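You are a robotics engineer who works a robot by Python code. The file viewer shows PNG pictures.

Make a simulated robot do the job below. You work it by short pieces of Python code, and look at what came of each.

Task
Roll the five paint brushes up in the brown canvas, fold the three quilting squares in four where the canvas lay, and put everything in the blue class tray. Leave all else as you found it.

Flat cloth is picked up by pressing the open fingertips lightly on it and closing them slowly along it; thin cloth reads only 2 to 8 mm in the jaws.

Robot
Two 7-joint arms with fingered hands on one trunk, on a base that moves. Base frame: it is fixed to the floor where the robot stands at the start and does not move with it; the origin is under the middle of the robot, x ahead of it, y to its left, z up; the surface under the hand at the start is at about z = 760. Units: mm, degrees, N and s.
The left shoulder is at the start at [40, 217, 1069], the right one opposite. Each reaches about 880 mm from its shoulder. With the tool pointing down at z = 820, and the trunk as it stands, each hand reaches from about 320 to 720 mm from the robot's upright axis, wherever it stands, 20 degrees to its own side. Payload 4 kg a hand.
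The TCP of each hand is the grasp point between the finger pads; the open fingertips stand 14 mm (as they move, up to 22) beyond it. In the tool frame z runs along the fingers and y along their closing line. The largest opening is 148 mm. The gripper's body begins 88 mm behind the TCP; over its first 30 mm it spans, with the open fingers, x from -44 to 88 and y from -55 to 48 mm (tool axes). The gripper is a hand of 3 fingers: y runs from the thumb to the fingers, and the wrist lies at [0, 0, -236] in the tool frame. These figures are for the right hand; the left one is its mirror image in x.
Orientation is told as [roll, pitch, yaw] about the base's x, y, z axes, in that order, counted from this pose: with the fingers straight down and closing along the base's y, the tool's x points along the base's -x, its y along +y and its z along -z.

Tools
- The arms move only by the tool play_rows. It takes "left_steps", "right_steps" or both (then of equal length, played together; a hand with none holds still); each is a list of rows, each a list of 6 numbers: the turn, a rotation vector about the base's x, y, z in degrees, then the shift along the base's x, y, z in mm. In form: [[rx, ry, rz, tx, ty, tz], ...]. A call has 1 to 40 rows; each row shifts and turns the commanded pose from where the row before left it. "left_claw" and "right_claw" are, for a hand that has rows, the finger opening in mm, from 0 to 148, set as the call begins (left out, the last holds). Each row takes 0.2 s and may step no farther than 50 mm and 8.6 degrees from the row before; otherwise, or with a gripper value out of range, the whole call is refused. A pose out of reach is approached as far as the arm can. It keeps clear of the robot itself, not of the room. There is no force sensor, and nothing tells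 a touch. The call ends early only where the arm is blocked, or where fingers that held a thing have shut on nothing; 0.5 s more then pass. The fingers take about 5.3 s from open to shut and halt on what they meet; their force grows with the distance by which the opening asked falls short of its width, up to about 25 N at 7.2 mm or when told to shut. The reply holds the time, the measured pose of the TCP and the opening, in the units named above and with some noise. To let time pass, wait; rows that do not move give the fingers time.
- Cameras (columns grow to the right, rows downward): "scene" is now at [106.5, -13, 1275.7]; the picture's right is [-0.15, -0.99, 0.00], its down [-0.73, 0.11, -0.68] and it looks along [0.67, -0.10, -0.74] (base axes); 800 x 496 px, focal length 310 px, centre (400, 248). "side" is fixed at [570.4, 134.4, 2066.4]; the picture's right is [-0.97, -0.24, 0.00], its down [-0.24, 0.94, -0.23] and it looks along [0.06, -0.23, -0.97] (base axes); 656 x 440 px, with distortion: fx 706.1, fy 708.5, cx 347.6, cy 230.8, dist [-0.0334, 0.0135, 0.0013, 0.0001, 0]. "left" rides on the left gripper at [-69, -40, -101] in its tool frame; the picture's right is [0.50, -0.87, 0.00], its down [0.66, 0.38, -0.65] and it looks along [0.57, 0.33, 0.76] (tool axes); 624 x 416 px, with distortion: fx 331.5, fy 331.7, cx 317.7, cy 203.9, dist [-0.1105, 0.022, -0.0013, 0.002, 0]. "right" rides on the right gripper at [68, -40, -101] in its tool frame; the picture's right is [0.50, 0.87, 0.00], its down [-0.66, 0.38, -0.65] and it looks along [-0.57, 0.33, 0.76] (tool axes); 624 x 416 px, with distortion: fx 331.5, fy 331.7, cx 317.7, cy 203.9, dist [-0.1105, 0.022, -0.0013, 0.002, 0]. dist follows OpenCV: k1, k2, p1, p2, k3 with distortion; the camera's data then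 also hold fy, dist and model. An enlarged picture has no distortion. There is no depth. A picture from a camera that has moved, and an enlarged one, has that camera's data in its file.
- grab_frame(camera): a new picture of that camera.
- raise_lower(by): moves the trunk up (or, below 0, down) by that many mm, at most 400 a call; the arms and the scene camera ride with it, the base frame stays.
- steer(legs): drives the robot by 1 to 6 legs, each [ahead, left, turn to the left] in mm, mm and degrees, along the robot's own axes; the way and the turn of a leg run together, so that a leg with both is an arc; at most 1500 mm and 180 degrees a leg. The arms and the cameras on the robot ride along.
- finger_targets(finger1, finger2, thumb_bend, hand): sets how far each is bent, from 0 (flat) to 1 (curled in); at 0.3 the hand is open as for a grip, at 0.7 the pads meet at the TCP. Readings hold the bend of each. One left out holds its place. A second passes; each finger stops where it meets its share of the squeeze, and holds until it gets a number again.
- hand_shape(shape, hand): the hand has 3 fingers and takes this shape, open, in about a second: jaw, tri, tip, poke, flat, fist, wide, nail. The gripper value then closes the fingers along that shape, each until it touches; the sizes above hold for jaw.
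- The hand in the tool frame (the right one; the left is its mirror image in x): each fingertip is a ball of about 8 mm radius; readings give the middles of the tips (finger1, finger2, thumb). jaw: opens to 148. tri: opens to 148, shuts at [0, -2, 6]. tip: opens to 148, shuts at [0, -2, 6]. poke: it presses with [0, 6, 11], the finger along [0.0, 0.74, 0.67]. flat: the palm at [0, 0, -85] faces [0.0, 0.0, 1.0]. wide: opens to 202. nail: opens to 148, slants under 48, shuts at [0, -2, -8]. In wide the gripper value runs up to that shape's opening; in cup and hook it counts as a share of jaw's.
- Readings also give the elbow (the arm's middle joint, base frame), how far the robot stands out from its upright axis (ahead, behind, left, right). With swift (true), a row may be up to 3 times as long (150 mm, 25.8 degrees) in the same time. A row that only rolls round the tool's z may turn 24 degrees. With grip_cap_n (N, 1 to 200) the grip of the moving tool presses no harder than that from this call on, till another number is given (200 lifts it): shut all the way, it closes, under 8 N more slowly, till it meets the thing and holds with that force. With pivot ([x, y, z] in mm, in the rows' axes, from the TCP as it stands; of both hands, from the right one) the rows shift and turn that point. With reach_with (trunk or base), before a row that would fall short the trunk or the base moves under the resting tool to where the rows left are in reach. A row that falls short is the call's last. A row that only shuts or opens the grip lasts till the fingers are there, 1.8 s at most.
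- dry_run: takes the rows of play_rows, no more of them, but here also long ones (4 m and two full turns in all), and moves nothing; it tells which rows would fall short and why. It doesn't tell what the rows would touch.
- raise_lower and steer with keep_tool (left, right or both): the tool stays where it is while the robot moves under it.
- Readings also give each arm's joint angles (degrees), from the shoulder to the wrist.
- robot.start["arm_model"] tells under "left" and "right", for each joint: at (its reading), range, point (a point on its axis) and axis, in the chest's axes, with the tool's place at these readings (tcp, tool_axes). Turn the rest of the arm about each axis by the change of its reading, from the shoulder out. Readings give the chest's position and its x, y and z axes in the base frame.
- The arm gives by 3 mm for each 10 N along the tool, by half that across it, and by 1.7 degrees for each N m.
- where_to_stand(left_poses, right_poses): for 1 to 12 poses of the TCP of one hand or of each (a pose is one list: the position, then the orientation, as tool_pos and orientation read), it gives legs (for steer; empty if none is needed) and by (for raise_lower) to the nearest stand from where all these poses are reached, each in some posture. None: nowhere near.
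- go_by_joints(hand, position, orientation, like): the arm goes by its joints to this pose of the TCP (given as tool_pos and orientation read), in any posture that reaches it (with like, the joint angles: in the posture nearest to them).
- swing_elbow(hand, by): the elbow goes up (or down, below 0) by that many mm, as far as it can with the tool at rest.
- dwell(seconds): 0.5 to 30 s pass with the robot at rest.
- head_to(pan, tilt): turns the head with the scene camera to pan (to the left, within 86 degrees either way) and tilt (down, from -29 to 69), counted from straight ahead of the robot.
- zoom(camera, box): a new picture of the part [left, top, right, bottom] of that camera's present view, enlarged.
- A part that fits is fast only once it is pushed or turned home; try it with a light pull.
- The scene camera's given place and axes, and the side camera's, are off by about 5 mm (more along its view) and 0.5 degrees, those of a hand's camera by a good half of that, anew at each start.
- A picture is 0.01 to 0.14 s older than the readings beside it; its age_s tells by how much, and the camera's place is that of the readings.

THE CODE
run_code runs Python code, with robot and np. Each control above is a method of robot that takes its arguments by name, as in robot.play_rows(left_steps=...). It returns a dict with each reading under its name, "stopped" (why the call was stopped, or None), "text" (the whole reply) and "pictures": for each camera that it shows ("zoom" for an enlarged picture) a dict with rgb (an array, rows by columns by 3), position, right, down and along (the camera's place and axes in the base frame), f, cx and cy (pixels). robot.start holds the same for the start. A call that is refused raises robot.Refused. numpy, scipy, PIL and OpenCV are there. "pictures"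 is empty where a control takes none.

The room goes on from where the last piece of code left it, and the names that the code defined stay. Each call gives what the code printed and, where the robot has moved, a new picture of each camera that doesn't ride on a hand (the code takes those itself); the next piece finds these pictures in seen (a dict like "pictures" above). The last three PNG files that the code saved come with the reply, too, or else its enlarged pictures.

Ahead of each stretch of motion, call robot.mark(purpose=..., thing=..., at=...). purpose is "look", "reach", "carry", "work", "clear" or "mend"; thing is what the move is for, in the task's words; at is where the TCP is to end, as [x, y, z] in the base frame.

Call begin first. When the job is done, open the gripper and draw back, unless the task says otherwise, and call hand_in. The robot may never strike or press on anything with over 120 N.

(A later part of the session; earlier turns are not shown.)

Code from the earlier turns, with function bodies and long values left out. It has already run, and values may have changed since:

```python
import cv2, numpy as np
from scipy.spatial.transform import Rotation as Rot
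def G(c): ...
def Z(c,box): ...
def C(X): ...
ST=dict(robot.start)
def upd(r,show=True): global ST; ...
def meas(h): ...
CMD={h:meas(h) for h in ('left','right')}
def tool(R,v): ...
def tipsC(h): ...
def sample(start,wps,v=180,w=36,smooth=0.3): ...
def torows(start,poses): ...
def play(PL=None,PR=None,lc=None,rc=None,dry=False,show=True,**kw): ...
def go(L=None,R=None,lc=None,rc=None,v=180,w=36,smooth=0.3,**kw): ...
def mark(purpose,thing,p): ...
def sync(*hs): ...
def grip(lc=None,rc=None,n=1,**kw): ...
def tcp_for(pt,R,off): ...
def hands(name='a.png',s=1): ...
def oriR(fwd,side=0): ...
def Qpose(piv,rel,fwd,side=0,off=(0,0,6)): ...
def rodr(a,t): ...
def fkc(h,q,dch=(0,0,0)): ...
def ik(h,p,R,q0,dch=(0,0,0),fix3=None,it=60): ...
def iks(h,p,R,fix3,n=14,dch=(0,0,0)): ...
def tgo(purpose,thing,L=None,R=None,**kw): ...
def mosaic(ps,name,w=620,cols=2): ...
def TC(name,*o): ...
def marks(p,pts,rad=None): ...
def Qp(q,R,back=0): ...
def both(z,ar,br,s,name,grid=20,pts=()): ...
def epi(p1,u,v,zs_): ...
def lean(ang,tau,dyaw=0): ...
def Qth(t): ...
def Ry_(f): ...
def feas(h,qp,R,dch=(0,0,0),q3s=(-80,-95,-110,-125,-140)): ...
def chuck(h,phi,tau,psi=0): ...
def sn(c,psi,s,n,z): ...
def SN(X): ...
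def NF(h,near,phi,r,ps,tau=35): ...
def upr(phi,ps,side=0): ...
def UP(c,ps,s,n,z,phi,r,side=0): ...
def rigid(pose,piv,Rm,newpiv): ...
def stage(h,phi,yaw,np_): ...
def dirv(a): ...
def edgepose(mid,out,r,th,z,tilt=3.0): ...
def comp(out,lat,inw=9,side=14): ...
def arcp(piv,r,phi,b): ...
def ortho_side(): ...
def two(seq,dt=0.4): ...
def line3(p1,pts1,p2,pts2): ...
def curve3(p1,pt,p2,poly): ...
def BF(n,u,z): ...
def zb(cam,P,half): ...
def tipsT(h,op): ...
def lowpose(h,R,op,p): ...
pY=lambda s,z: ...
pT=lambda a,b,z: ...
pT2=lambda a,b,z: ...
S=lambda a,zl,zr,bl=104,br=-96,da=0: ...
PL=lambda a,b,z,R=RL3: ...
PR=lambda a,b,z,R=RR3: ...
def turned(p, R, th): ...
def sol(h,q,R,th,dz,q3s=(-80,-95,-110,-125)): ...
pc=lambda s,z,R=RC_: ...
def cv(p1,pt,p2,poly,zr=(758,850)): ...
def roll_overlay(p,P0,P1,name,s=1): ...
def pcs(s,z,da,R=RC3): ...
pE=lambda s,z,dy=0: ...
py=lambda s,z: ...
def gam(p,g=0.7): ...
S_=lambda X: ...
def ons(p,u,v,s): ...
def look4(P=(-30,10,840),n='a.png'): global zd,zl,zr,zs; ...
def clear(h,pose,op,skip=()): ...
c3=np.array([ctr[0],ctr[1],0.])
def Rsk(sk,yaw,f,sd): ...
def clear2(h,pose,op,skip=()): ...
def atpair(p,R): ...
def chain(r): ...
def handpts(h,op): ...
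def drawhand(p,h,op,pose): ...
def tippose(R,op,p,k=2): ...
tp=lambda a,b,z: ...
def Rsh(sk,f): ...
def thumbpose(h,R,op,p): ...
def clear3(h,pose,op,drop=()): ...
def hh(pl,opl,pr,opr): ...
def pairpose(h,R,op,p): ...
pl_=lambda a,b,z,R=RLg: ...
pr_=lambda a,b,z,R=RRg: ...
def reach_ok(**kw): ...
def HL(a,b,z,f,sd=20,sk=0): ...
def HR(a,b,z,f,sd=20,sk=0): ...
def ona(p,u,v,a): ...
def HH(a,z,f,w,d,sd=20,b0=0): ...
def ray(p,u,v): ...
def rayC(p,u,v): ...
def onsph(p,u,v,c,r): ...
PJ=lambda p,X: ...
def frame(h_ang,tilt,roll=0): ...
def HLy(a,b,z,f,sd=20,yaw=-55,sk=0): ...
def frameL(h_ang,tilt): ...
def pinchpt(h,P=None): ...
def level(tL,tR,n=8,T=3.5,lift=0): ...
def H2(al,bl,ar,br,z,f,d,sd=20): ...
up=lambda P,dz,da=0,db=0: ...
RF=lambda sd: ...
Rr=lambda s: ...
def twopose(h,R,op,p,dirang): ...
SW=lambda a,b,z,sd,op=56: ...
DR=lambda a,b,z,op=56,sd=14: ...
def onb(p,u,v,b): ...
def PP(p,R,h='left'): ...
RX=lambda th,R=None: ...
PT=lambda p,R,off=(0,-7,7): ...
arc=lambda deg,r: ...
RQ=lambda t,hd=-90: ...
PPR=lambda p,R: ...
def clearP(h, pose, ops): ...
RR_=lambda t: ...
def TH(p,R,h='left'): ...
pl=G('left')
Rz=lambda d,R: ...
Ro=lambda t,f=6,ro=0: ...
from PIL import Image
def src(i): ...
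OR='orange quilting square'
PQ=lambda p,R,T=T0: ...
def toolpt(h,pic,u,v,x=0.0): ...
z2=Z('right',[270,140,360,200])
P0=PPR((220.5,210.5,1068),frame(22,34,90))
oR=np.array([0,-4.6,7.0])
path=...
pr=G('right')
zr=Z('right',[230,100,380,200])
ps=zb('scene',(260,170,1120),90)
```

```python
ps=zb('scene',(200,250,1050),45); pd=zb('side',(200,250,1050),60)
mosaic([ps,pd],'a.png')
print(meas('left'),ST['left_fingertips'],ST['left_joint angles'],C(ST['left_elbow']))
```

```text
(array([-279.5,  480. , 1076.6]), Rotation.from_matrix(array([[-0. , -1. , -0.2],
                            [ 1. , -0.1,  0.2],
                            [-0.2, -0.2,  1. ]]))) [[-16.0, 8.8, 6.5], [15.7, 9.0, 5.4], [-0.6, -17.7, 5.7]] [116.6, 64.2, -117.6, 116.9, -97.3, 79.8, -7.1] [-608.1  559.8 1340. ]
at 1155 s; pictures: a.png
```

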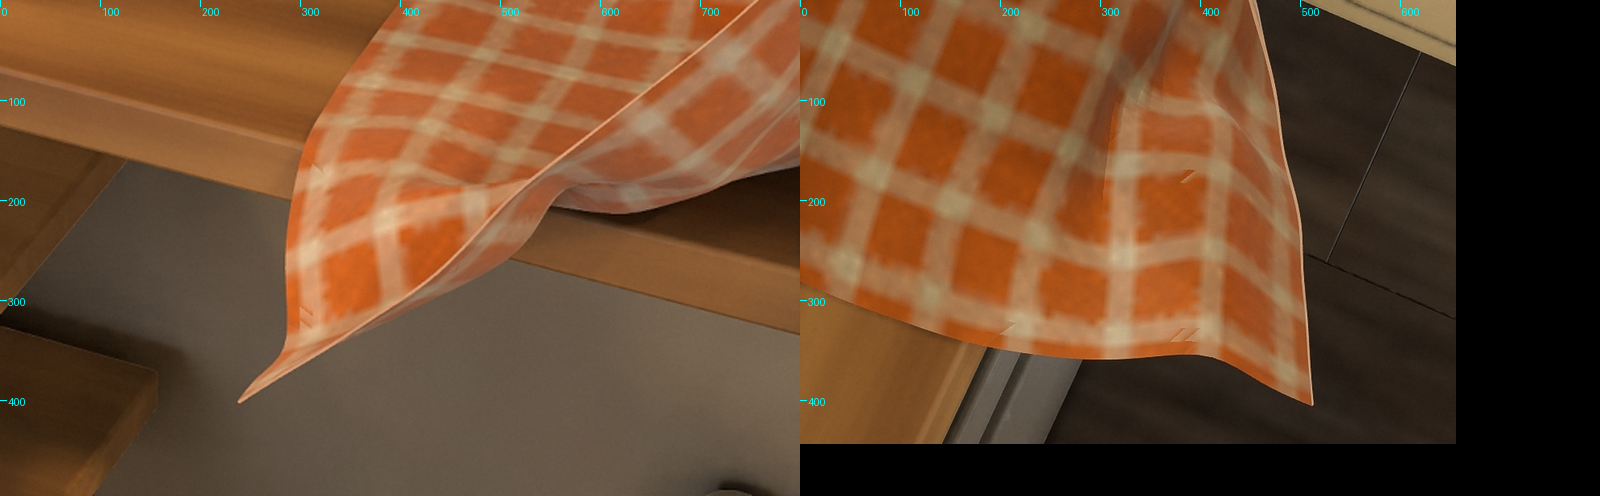

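```python
K=TC('tip',(ps,238,403),(pd,512,405))
e1=TC('left edge bend',(ps,286,345),(pd,405,355))
TC('cross',(ps,308,245),(pd,320,332)); TC('cross2',(ps,385,215),(pd,320,255))
near=[(238,403),(330,345),(420,287),(470,240),(540,180),(650,85),(760,0)]
for uv in [(508,340),(503,270),(497,200),(480,120),(455,10)]: print(uv,cv(pd,uv,ps,near,zr=(980,1150)))
left=[(238,403),(262,373),(286,345),(285,260),(295,180),(315,125),(395,0)]
for uv in [(470,384),(430,362),(380,355),(300,358),(200,350),(100,320)]: print(uv,cv(pd,uv,ps,left,zr=(980,1150)))
print(pinchpt('right'),np.linalg.norm(pinchpt('right')-K))
```

```text
tip [ 143.   270.3 1033.5] [1.1, 1.1]
left edge bend [ 174.7  270.3 1030.9] [1.1, 1.1]
cross [ 192.8  271.9 1050.8] [1.8, 1.8]
cross2 [ 198.8  253.3 1062.1] [1.6, 1.6]
(508, 340) (np.float64(0.2), array([ 148.1,  253. , 1051.5]))
(503, 270) (np.float64(0.2), array([ 153.7,  236.4, 1067.8]))
(497, 200) (np.float64(0.0), array([ 158.4,  219.8, 1088.5]))
(480, 120) (np.float64(0.0), array([ 166. ,  202.6, 1110.5]))
(455, 10) (np.float64(0.1), array([ 176.8,  180.1, 1138.2]))
(470, 384) (np.float64(0.0), array([ 154.7,  268.2, 1038.5]))
(430, 362) (np.float64(0.0), array([ 150.9,  257.9, 1116. ]))
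(380, 355) (np.float64(0.2), array([ 164.1,  261.9, 1109.2]))
(300, 358) (np.float64(0.0), array([ 206. ,  284.1, 1004.8]))
(200, 350) (np.float64(0.0), array([237.1, 295.7, 983.2]))
(100, 320) (np.float64(0.1), array([ 242.4,  287.4, 1065.8]))
[ 211.   112.7 1204.2] 242.0882983646743
at 1155 s; pictures: none, as the robot has not moved
```

```python
u1=np.array([153.7,236.4,1067.8])-K; u1/=np.linalg.norm(u1); u2=e1-K; u2/=np.linalg.norm(u2)
n=np.cross(u1,u2); n/=np.linalg.norm(n); n*=np.sign(n[2]); bis=(u1+u2)/np.linalg.norm(u1+u2)
RG=frame(3,80,135); print(n,bis,tool(RG,(0,-1,0)),tool(RG,(0,0,1)),tool(RG,(0,0,1))@n)
Pg=K+23*bis; print(Pg)
path=[Qp((-60,345,1080),frame(10,48,120))+(190,),Qp(Pg,RG,55)+(150,)]
print(reach_ok(L=path+[Qp(Pg,RG)],w=42),[clear3('left',p,42)[:2] for p in sample(CMD['left'],path,w=42)][::3],hh(Qp(Pg,RG),42,CMD['right'],0))
tgo('reach',OR,L=path,lc=42,w=42,smooth=0.4,grip_cap_n=8)
pl=G('left'); pd=zb('side',(150,260,1045),60); ps=zb('scene',(150,260,1045),50); mosaic([pl,Z('left',[200,20,440,180]),pd,ps],'a.png')
```

```text
[0.1 0.7 0.7] [ 0.8 -0.5  0.4] [0.1 0.7 0.7] [ 1.   0.1 -0.2] -0.026388912770749194
[ 161.3  259.9 1042.7]
False [(241, 'desk'), (197, 'desk'), (167, 'desk'), (167, 'desk'), (140, 'shelf')] 160
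left hand would fall short: row 9, 10, 11, 12, 13, 14, 15, 16 (row 9: joint 5 at its end (1 is at the shoulder); short by 15.0 mm and 3.0 degrees; another posture of the arm reaches the last pose; with reach_with the robot looks for a place from which the rows are in reach)
left fingertips at the last pose, as now bent (base frame): [[734.0, 225.0, 1034.0], [735.0, 203.0, 1056.0], [740.0, 232.0, 1064.0]]
Traceback (most recent call last):
  File "code436", line 7, in <module>
    tgo('reach',OR,L=path,lc=42,w=42,smooth=0.4,grip_cap_n=8)
    ~~~^^^^^^^^^^^^^^^^^^^^^^^^^^^^^^^^^^^^^^^^^^^^^^^^^^^^^^
  File "code32", line 8, in tgo
    if 'every row' not in r['text']: print(r['text']); raise RuntimeError('short')
                                                       ^^^^^^^^^^^^^^^^^^^^^^^^^^^
RuntimeError: short
at 1155 s; pictures: scene, side
```

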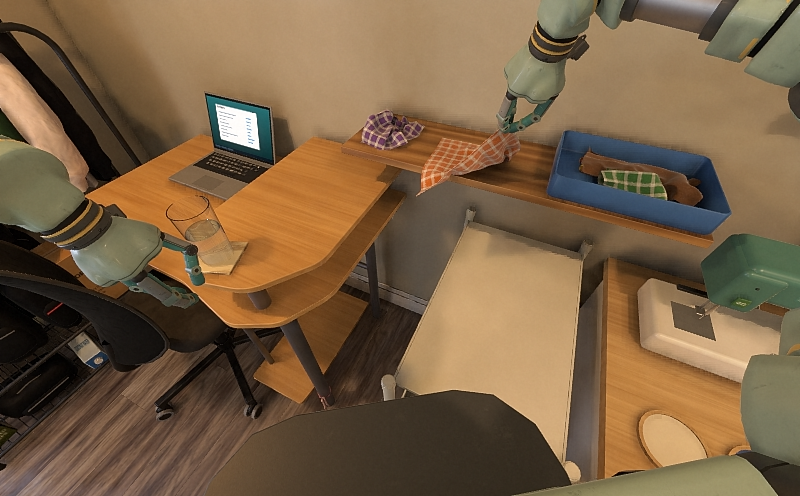

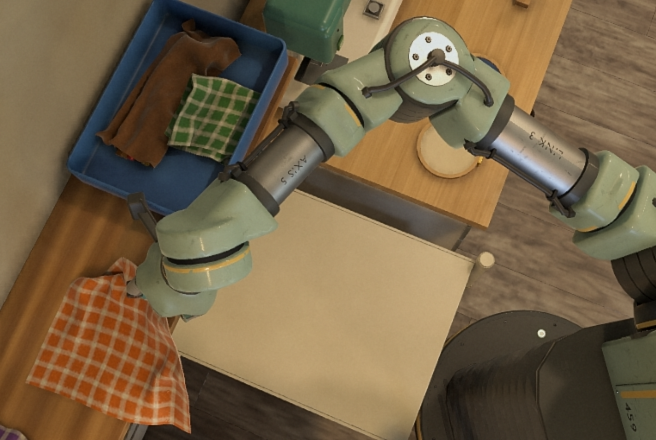

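```python
for h_,t_,ro in [(10,72,135),(0,70,135),(10,62,130),(0,62,130),(-10,62,130),(15,55,125),(0,55,130),(-10,70,135),(-20,65,130),(0,48,125),(20,62,135)]:
    R_=frame(h_,t_,ro); zt=tool(R_,(0,0,1))
    path=[Qp((-60,345,1090),frame(h_,t_*0.6,115))+(190,),Qp(Pg,R_,55)+(150,),Qp(Pg,R_)]
    print(h_,t_,ro,reach_ok(L=path,w=42),'close-vs-n',round(np.degrees(np.arccos(tool(R_,(0,-1,0))@n))),'axis.n',round(zt@n,2),'u1',round(np.degrees(np.arccos(zt@u1))))
```

```text
10 72 135 False close-vs-n 2 axis.n -0.04 u1 97
0 70 135 False close-vs-n 11 axis.n -0.18 u1 92
10 62 130 False close-vs-n 11 axis.n -0.16 u1 104
0 62 130 False close-vs-n 18 axis.n -0.27 u1 98
-10 62 130 True close-vs-n 25 axis.n -0.39 u1 92
15 55 125 True close-vs-n 14 axis.n -0.2 u1 112
0 55 130 True close-vs-n 23 axis.n -0.35 u1 103
-10 70 135 False close-vs-n 18 axis.n -0.3 u1 86
-20 65 130 True close-vs-n 30 axis.n -0.47 u1 84
0 48 125 True close-vs-n 30 axis.n -0.42 u1 108
20 62 135 True close-vs-n 5 axis.n -0.06 u1 111
at 1155 s; pictures: scene, side
```

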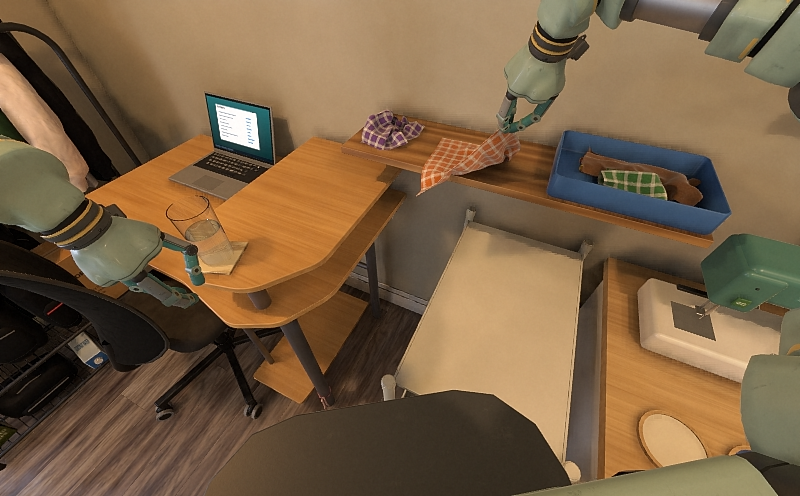

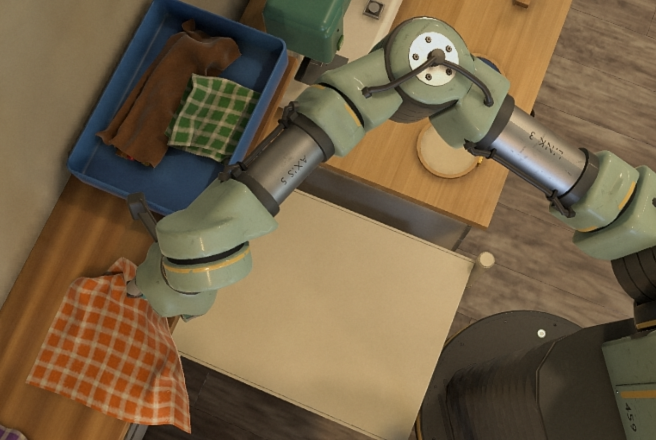

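```python
RG=frame(-4,58,130); zt=tool(RG,(0,0,1)); ap=zt-(zt@n)*n; ap/=np.linalg.norm(ap); print(ap)
path=[Qp((-60,335,1095),frame(-4,35,115))+(190,),Qp(Pg-ap*45,RG)+(150,)]
print(reach_ok(L=path+[Qp(Pg,RG)],w=42))
tgo('reach',OR,L=path,lc=44,w=42,smooth=0.4,grip_cap_n=8)
pl=G('left'); zl=Z('left',[200,20,440,180]); pd=zb('side',(150,260,1045),60); ps=zb('scene',(150,260,1045),50); mosaic([pl,zl,pd,ps],'a.png'); print(tipsC('left'))
```

```text
[ 0.9  0.2 -0.3]
True
left [ 114.5  251.4 1059.5] err [0.1 0.8 0.1] [-0.1  0.2 -0. ] grip 42.6 tipz [1032.4 1060.3 1075.9] q [  82   12  -95   93 -164   56   92] elb [-299.  446. 1221.]
[[ 105.6  261.2 1032.4]
 [ 119.9  221.2 1060.3]
 [ 132.8  269.  1075.9]]
at 1160 s; pictures: scene, side, a.png
```

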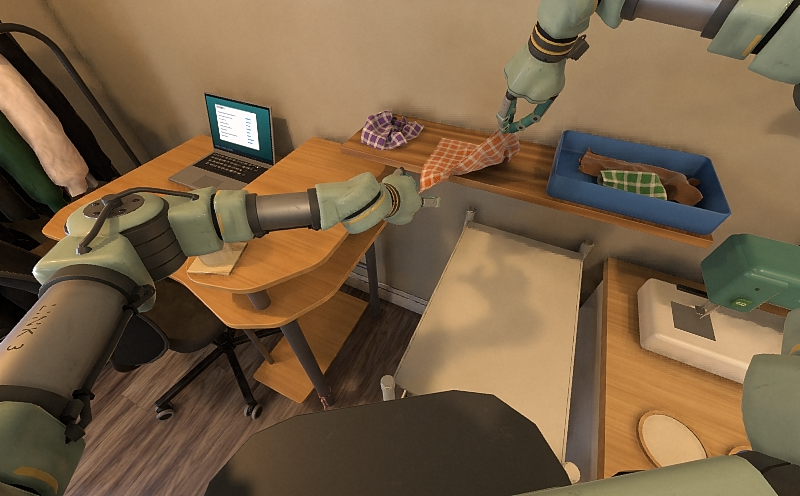

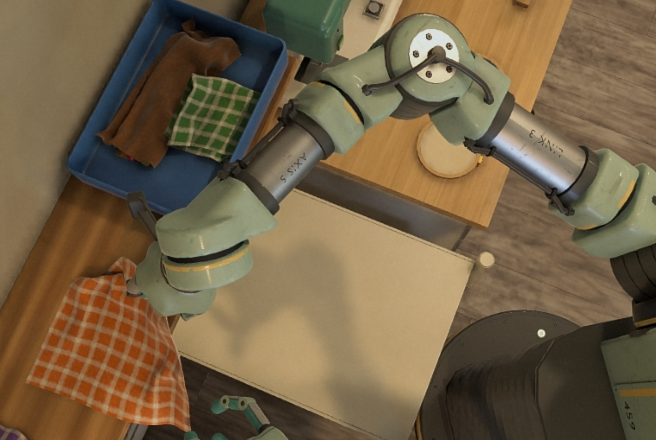

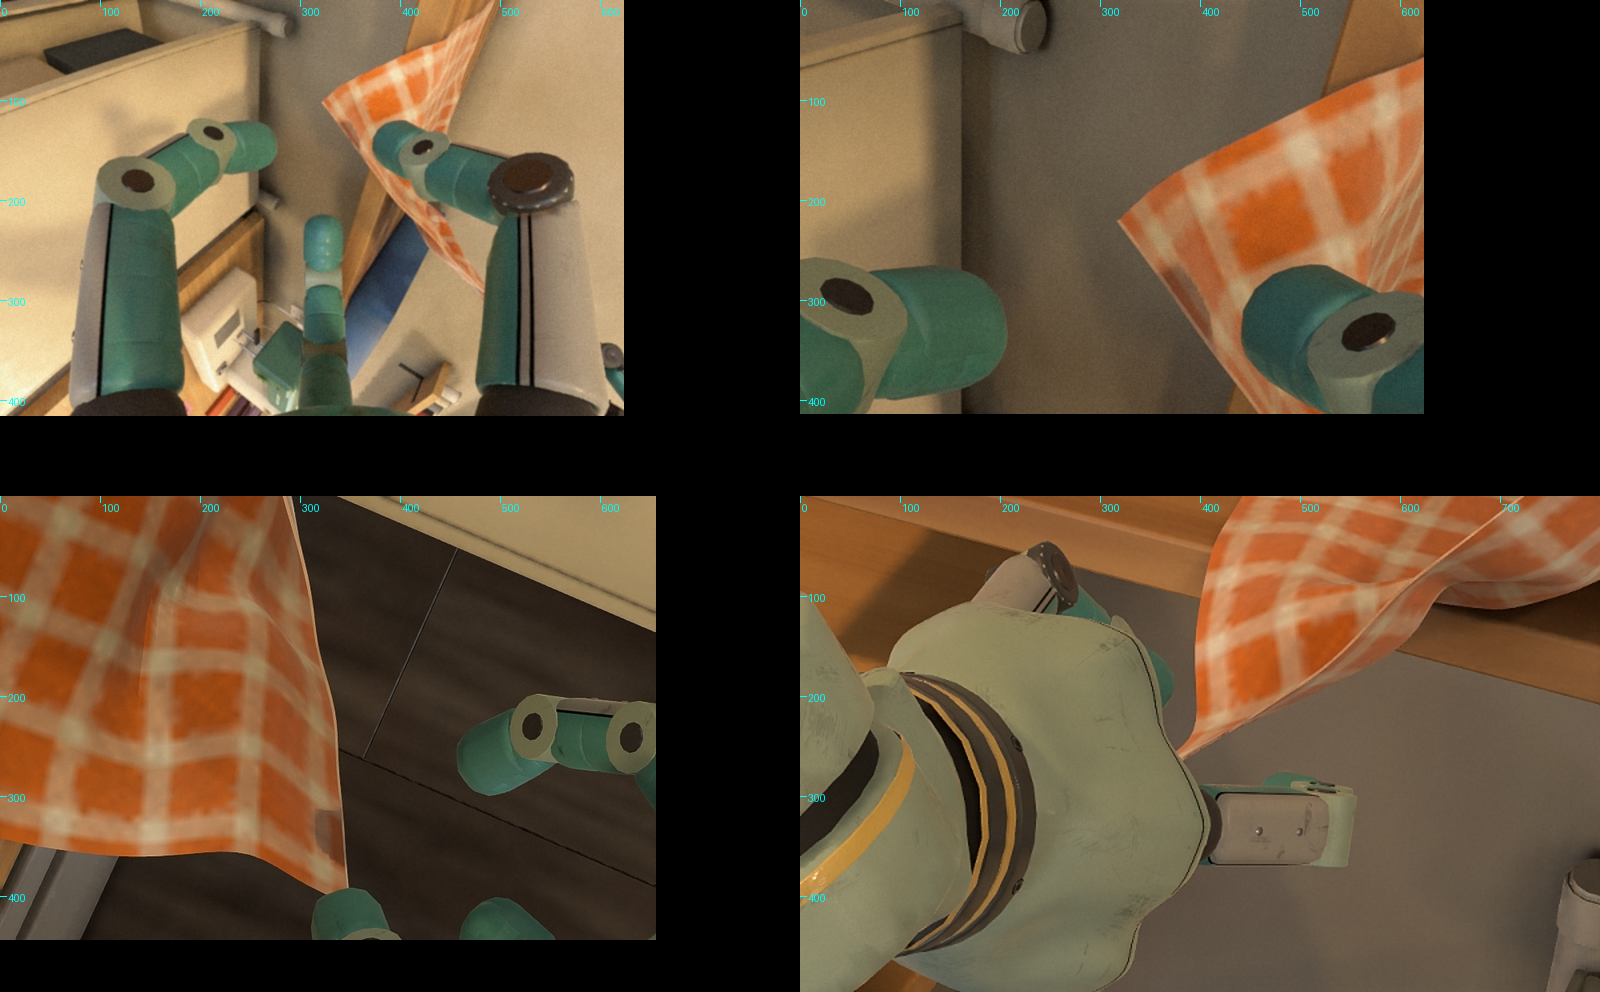

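```python
K2=TC('tip',(zl,318,221),(pd,349,404)); sh=K2-K; print(sh, PJ(zl,K) if 'PJ' in globals() else '')
sh=np.clip(sh,-5,5)
Pg2=Pg+sh
tgo('reach',OR,L=[Qp(Pg2,RG)+(60,)],smooth=0.25)
pl=G('left'); zl=Z('left',[220,80,420,213]); pd=zb('side',(160,260,1045),45); mosaic([pl,zl,pd],'a.png'); print(tipsC('left'))
```

```text
tip [ 143.   268.9 1038.8] [0.9, 0.9]
[ 0.  -1.4  5.3] [291. 207.]
left [ 155.6  259.5 1050.7] err [-0.6  0.7 -0.2] [-0.1  0.2 -0. ] grip 42.6 tipz [1023.6 1051.5 1067.1] q [  82    8  -95   81 -157   48   88] elb [-281.  423. 1218.]
[[ 146.7  269.4 1023.6]
 [ 161.   229.3 1051.5]
 [ 173.9  277.1 1067.1]]
at 1161 s; pictures: scene, side, a.png
```

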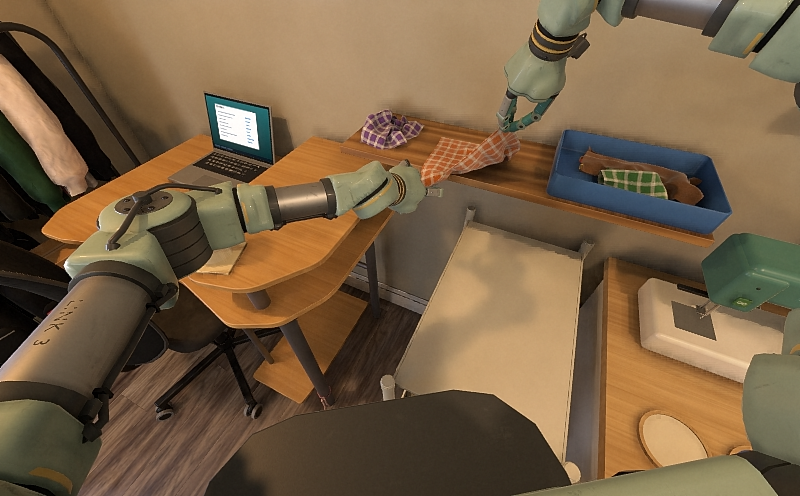

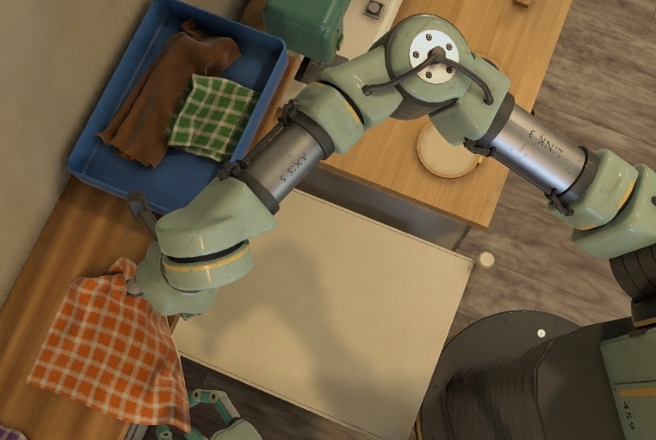

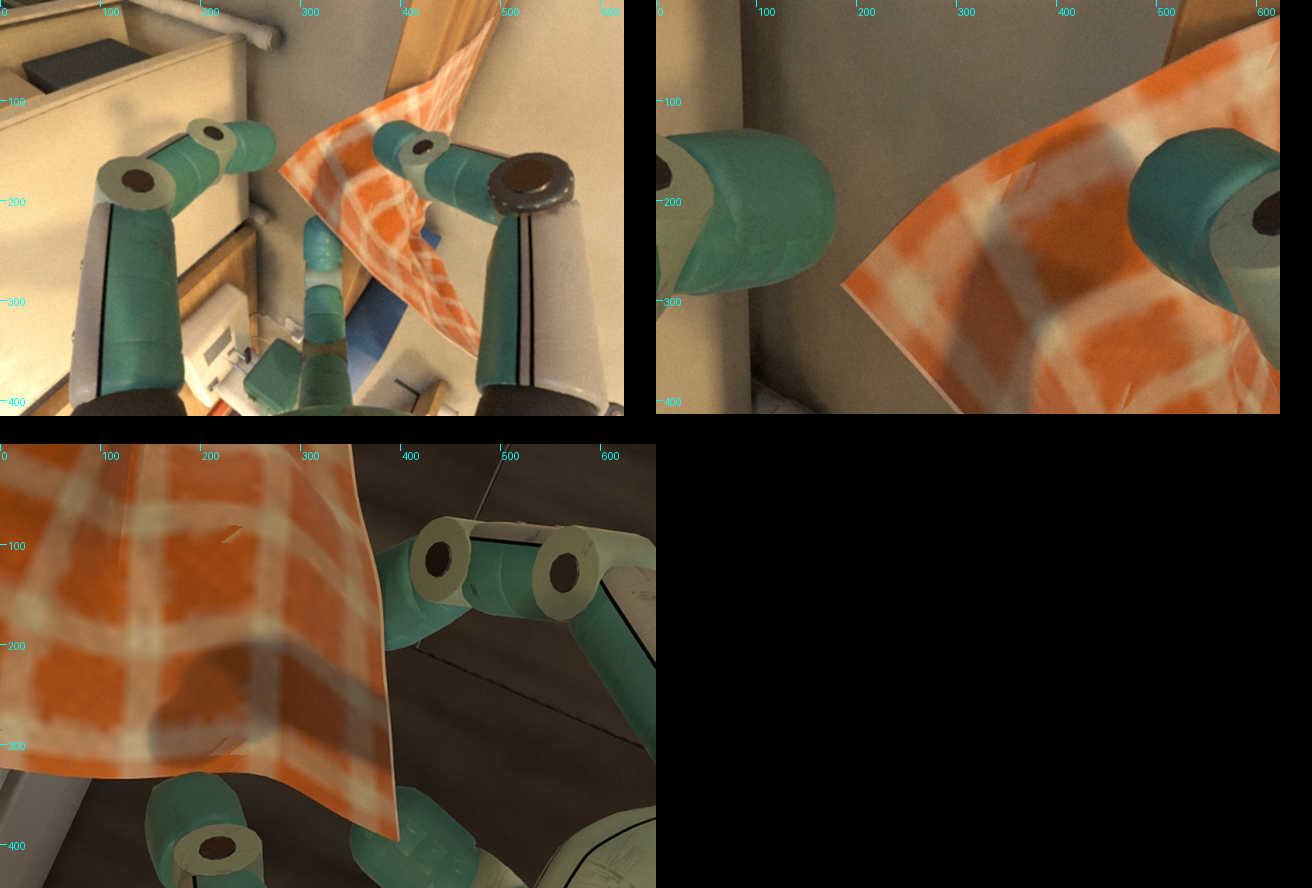

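```python
tgo('reach',OR,L=[Qp(Pg2+np.array([1,0,-0.5]),RG)+(2,),('wait',1.4)],lc=0,grip_cap_n=8)
print(ST['left_fingertips'],ST['right_fingertips'],np.linalg.norm(pinchpt('left')-pinchpt('right')))
pl=G('left'); zl=Z('left',[250,110,390,203]); pd=zb('side',(160,260,1045),45); mosaic([pl,zl,pd],'a.png')
```

```text
left [ 157.   260.4 1050.4] err [-0.2  1.5 -0. ] [-0.1  0.2 -0. ] grip 0.0 tipz [1039.6 1045.5 1052.1] q [  82    8  -95   80 -157   48   88] elb [-281.  422. 1217.]
[[-6.5, 4.9, 7.6], [3.5, 4.7, 7.0], [0.6, -9.1, 8.5]] [[6.5, -0.9, 8.1], [-4.7, 0.8, 7.5], [-0.3, -9.7, 5.6]] 219.6970797631183
at 1166 s; pictures: scene, side, a.png
```

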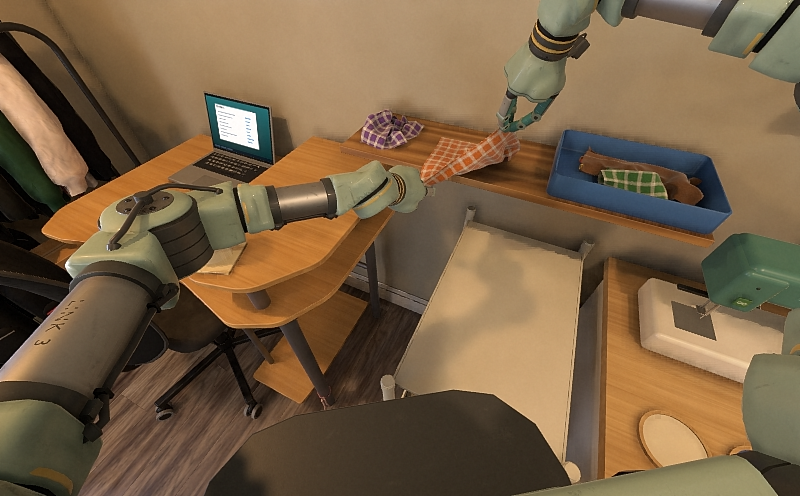

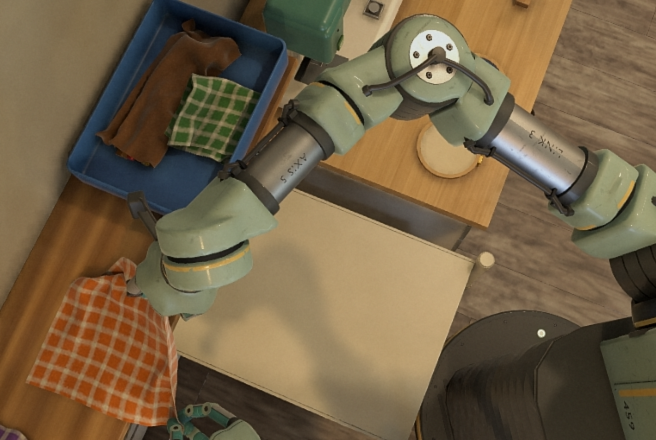

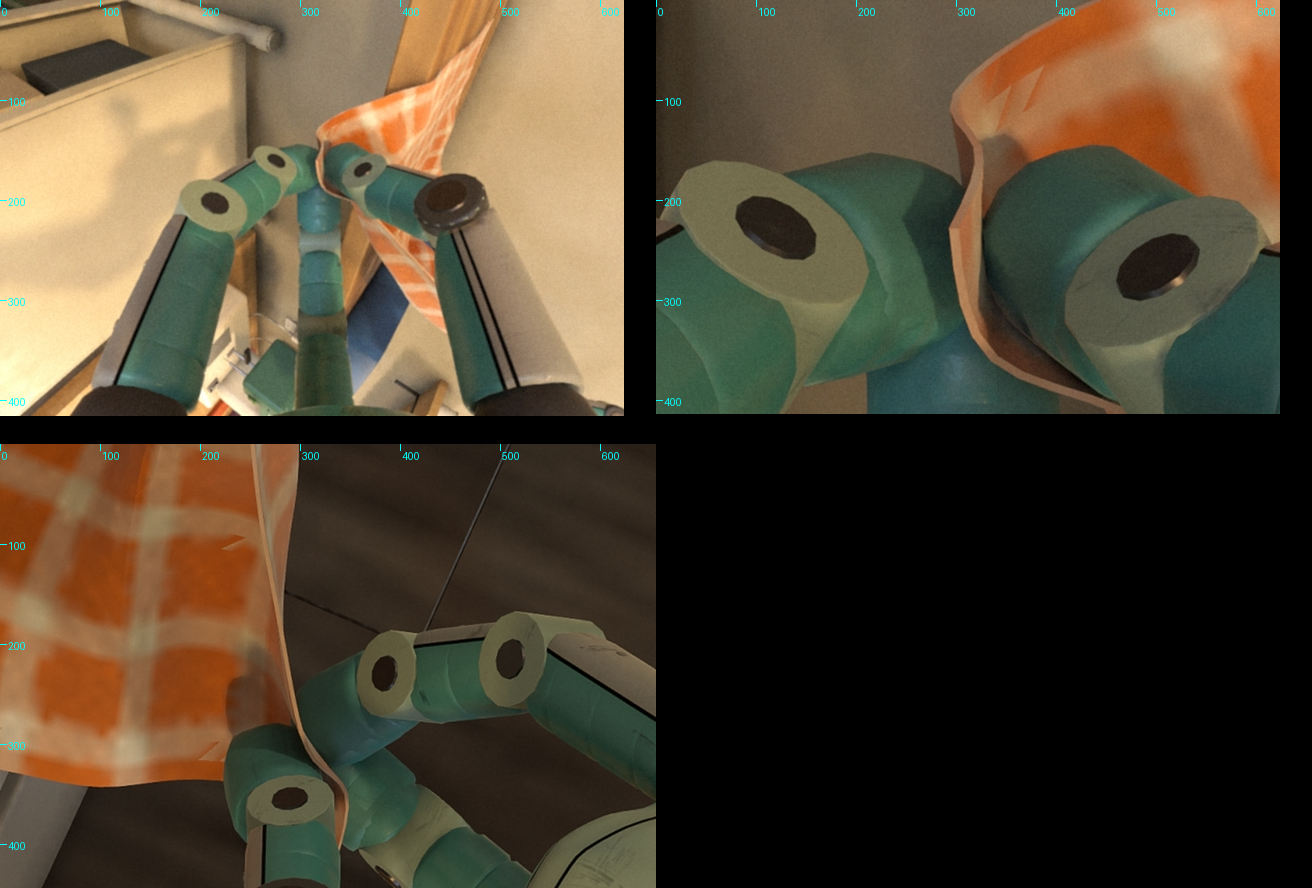

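```python
print(c3, ST['robot x, y, heading'], C(np.array([*ST['robot x, y, heading'][:2],0])))
cb=C(np.array([*ST['robot x, y, heading'][:2],0])); turn=ST['robot x, y, heading'][2]+7.9
Rm=Rot.from_euler('z',turn,degrees=True)
rot=lambda P:(cb+Rm.apply(P[0]-cb),Rm*P[1])
w=212
tL,tR,_=HH(-40,1090,6,w,1)
seq=level(rot(tL),rot(tR),n=8,T=3.4,lift=10)
kw=two(seq); SL=sample(CMD['left'],kw['L'],smooth=0.5,w=45); SR=sample(CMD['right'],kw['R'],smooth=0.5,w=45)
print([round(np.linalg.norm(pinchpt('left',a)-pinchpt('right',b))) for a,b in zip(SL,SR)],min(hh(a,0,b,0) for a,b in zip(SL,SR)),len(SL),len(SR))
print(reach_ok(**kw,smooth=0.5,w=45))
```

```text
[-480.7    3.7    0. ] [115.8, 53.3, 25.5] [-480.5   -3.9    0. ]
[220, 219, 219, 219, 218, 218, 218, 218, 217, 217, 217, 216, 216, 216, 216, 215, 215, 215, 215, 215] 146 20 20
True
at 1166 s; pictures: scene, side
```

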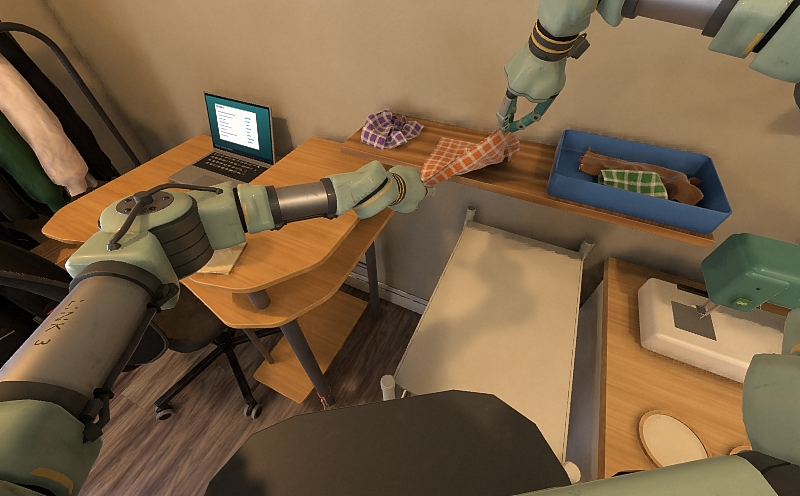

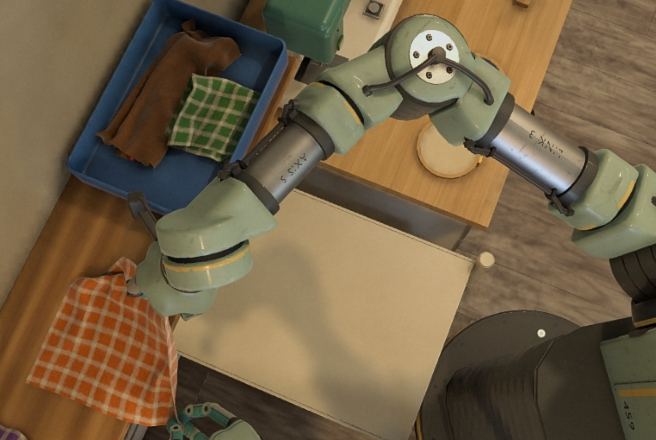

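```python
w=209
tL,tR,_=HH(-40,1090,6,w,1)
kw=two(level(rot(tL),rot(tR),n=8,T=3.4,lift=10))
tgo('carry',OR,**kw,smooth=0.5,w=45,grip_cap_n=7)
print(ST['left_fingertips'],ST['right_fingertips'])
mosaic([zb('scene',(-110,240,980),150),G('left'),G('right')],'a.png')
```

```text
left [-176.8  334.  1095.7] err [-1.1  1.1  0.1] [-0.1  0.1 -0. ] grip 0.0 tipz [1085.9 1089.9 1088.9] q [ 107   43 -103  121 -101   73   54] elb [-471.  547. 1347.]
right [ -58.   153.2 1096.5] err [-1.2  0.7  0.9] [ 0. -0.  0.] grip 0.0 tipz [1086.8 1091.  1091.2] q [ 102   46  -96  123 -106   79   55] elb [  36. -200. 1325.]
[[-6.5, 4.9, 7.6], [3.5, 4.7, 7.0], [0.6, -9.1, 8.5]] [[6.5, -0.9, 8.1], [-4.7, 0.8, 7.5], [0.1, -11.3, 6.9]]
at 1171 s; pictures: scene, side, a.png
```

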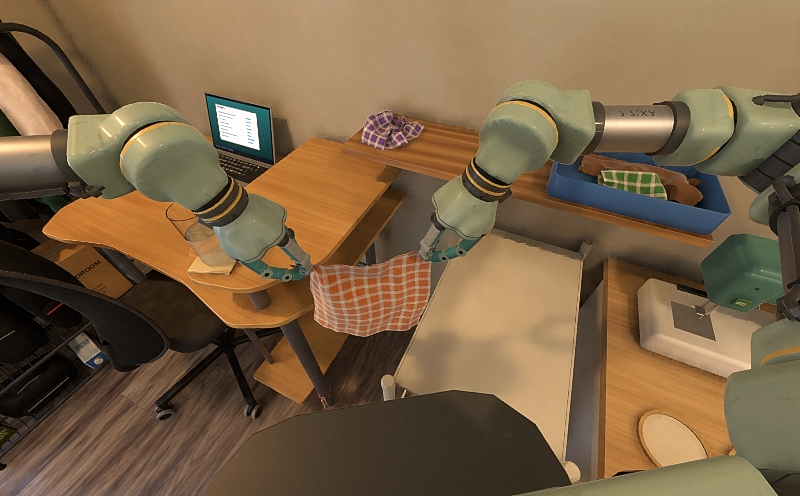

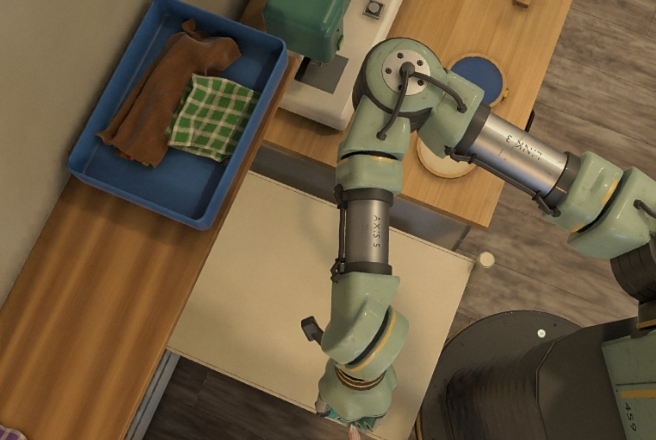

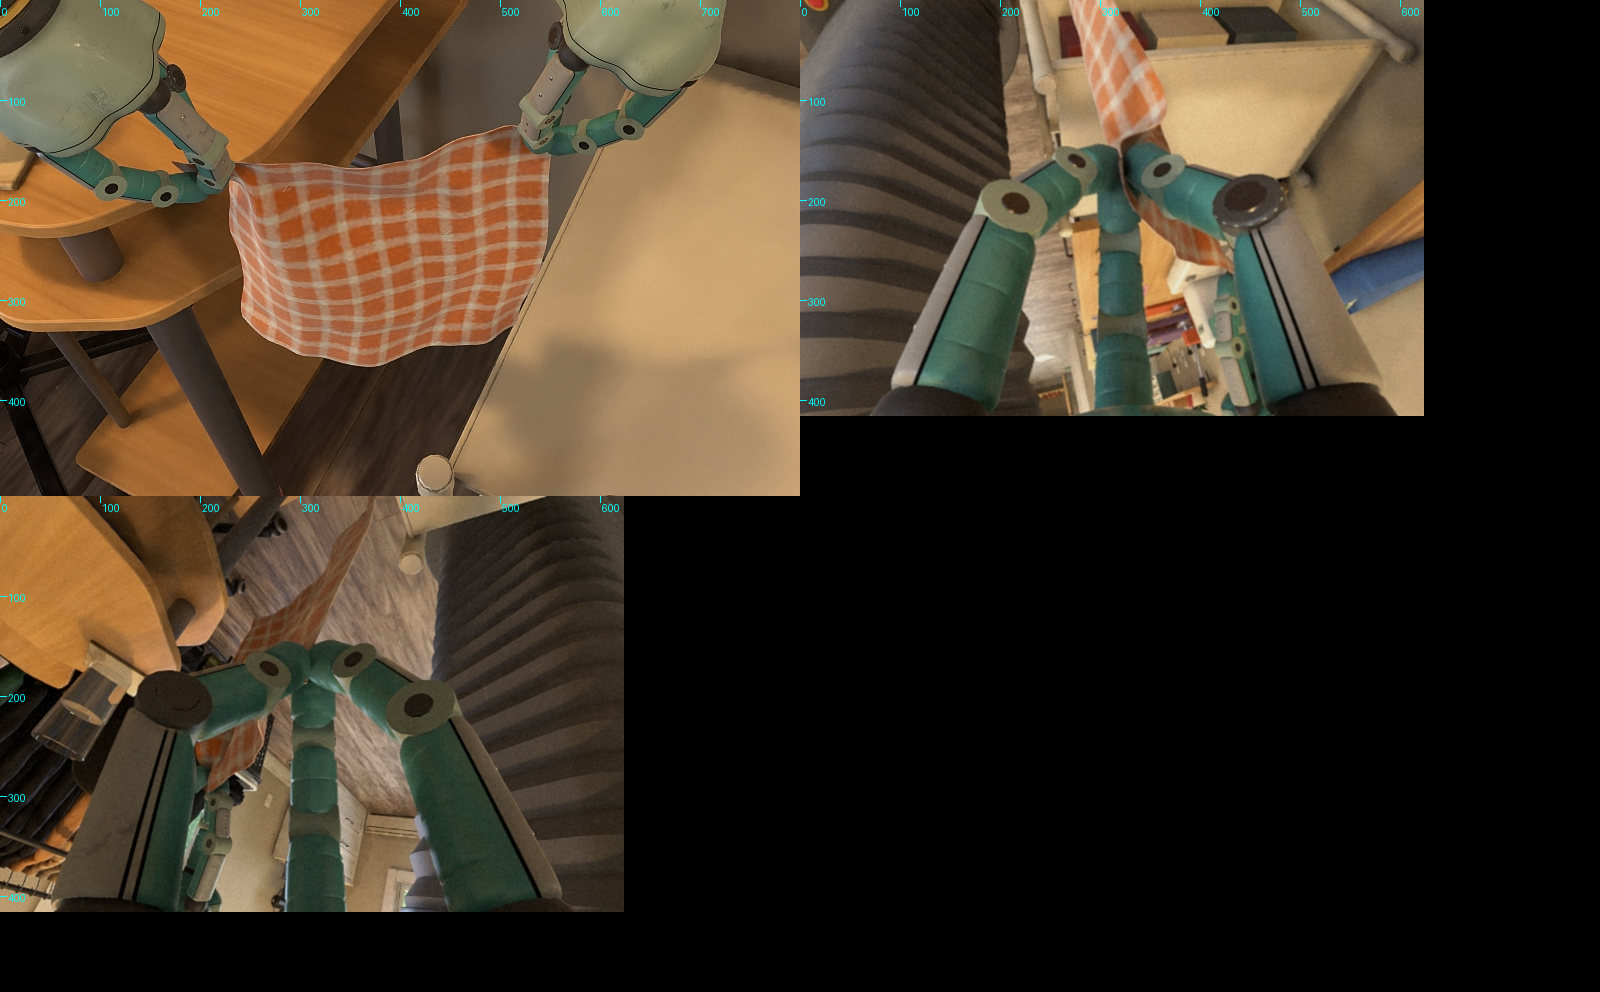

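```python
mark('carry',OR,tR[0])
r=upd(robot.steer(legs=[[0,0,-turn]]),False); print(r['stopped'],ST['robot x, y, heading'])
for h in ('left','right'): CMD[h]=meas(h); print(h,pinchpt(h))
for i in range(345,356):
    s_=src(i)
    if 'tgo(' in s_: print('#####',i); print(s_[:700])
mosaic([zb('scene',(-40,0,980),150),G('left'),G('right')],'a.png')
```

```text
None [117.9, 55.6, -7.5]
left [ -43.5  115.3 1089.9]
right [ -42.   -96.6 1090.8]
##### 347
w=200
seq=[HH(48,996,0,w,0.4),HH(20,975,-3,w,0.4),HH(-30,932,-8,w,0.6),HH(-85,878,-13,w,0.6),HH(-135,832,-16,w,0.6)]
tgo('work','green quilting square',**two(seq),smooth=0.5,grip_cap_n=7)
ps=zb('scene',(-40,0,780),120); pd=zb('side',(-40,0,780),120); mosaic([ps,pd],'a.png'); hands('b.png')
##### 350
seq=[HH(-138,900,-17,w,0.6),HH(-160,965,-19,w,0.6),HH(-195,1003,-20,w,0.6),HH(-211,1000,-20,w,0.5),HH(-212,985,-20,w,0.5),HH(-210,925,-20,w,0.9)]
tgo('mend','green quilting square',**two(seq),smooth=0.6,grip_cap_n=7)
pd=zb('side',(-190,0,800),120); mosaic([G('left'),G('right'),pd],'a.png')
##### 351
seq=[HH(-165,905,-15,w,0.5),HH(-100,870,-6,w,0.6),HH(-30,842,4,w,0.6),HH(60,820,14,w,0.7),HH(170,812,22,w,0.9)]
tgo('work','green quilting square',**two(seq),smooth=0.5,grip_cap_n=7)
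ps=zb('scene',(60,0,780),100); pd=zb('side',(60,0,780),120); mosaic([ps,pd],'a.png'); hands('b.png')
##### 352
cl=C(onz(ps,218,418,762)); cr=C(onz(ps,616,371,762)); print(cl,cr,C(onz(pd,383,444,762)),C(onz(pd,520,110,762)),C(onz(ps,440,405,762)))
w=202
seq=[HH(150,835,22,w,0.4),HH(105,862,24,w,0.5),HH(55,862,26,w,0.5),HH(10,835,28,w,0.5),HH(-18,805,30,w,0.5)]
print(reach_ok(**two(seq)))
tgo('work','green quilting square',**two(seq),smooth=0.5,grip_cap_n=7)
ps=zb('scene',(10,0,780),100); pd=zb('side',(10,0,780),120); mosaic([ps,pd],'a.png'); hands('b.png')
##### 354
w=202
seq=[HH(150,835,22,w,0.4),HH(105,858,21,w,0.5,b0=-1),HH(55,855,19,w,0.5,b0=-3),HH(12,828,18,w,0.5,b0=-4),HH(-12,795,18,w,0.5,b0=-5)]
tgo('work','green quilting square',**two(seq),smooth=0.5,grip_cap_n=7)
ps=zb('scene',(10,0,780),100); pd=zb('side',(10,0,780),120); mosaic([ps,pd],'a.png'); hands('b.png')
at 1174 s; pictures: scene, side, a.png
```

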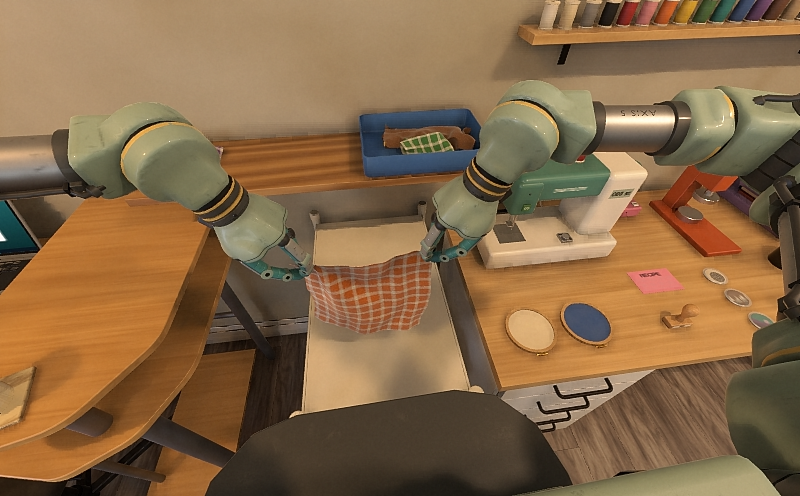

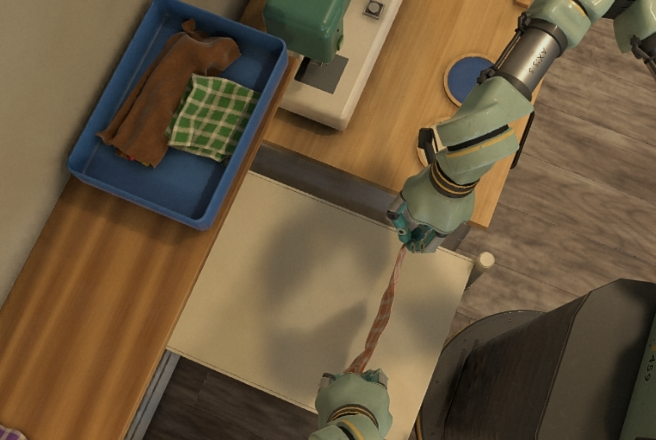

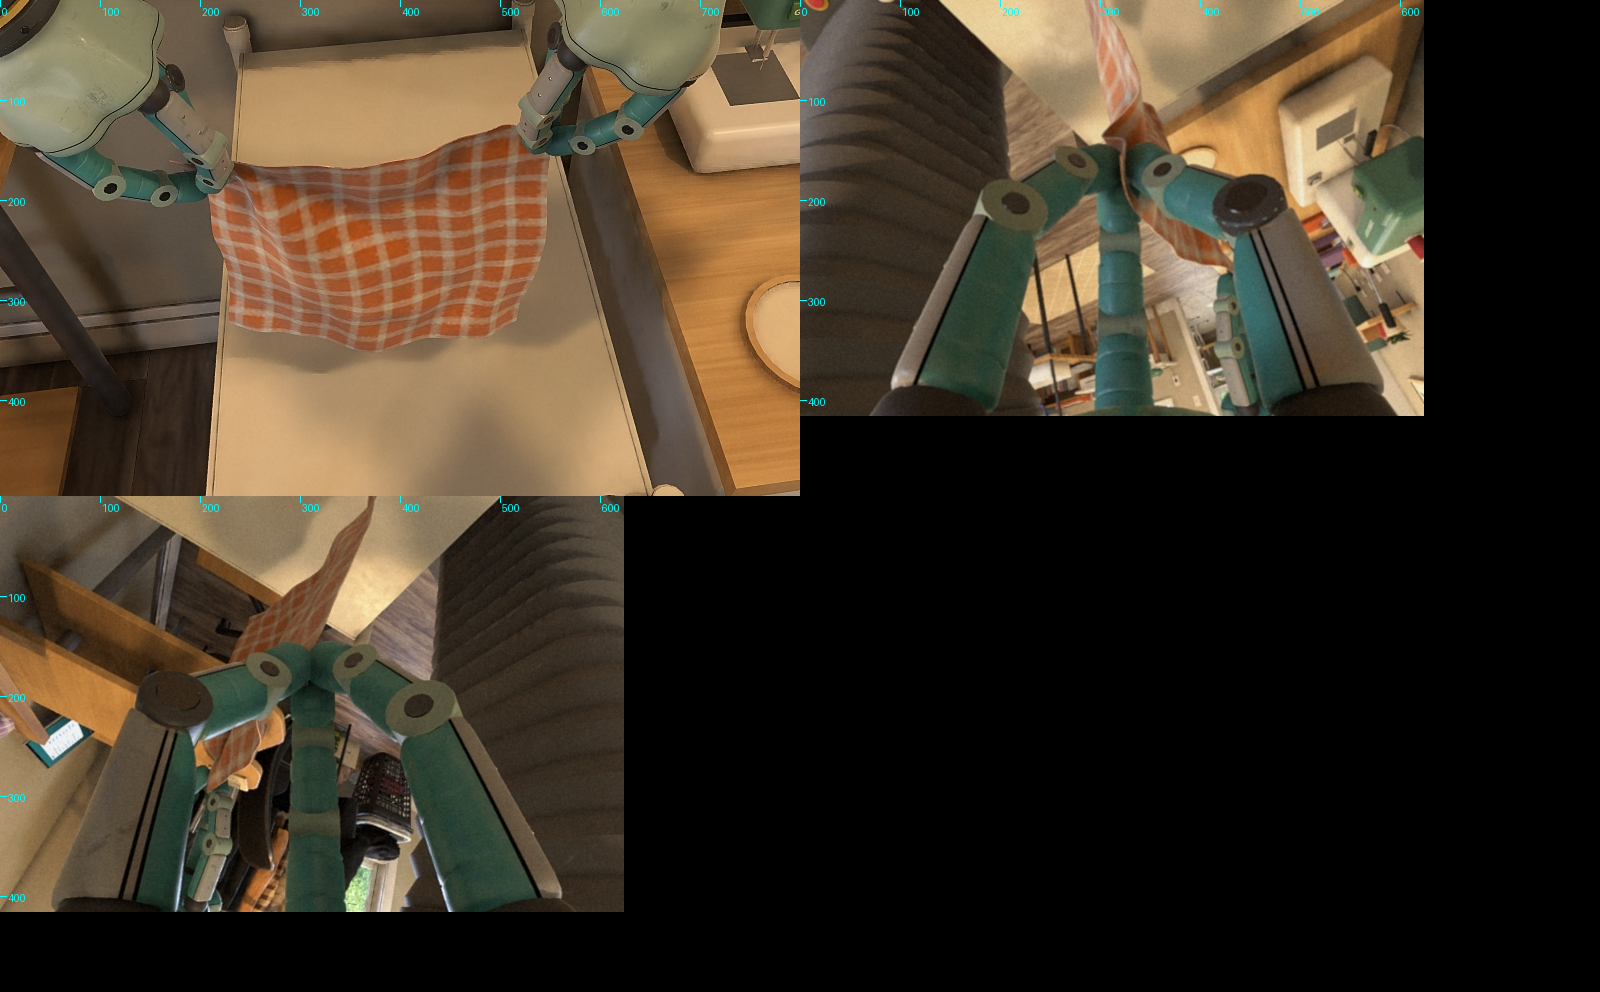

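```python
w=212
seq=[HH(-110,1055,-7,w,0.8),HH(-175,1025,-17,w,0.8),HH(-207,1012,-20,w,0.7),HH(-212,1000,-20,w,0.5),HH(-212,985,-20,w,0.4),HH(-210,930,-20,w,0.8)]
tgo('work',OR,**two(seq),smooth=0.6,grip_cap_n=7)
pd=zb('side',(-190,0,800),120); mosaic([G('left'),G('right'),pd],'a.png')
```

```text
left [-208.   110.5  935.7] err [ 0.  -0.5  0.4] [ 0.2 -0.1  0.2] grip 0.0 tipz [928.1 933.3 925.3] q [  85   43 -112  130 -105   65   66] elb [-167.  454. 1234.]
right [-208.4 -108.6  935.3] err [-0.3 -0.6  0. ] [-0.1  0.   0.1] grip 0.0 tipz [926.9 930.4 926. ] q [  78   48 -104  133 -109   71   66] elb [-167. -459. 1210.]
at 1181 s; pictures: scene, side, a.png
```

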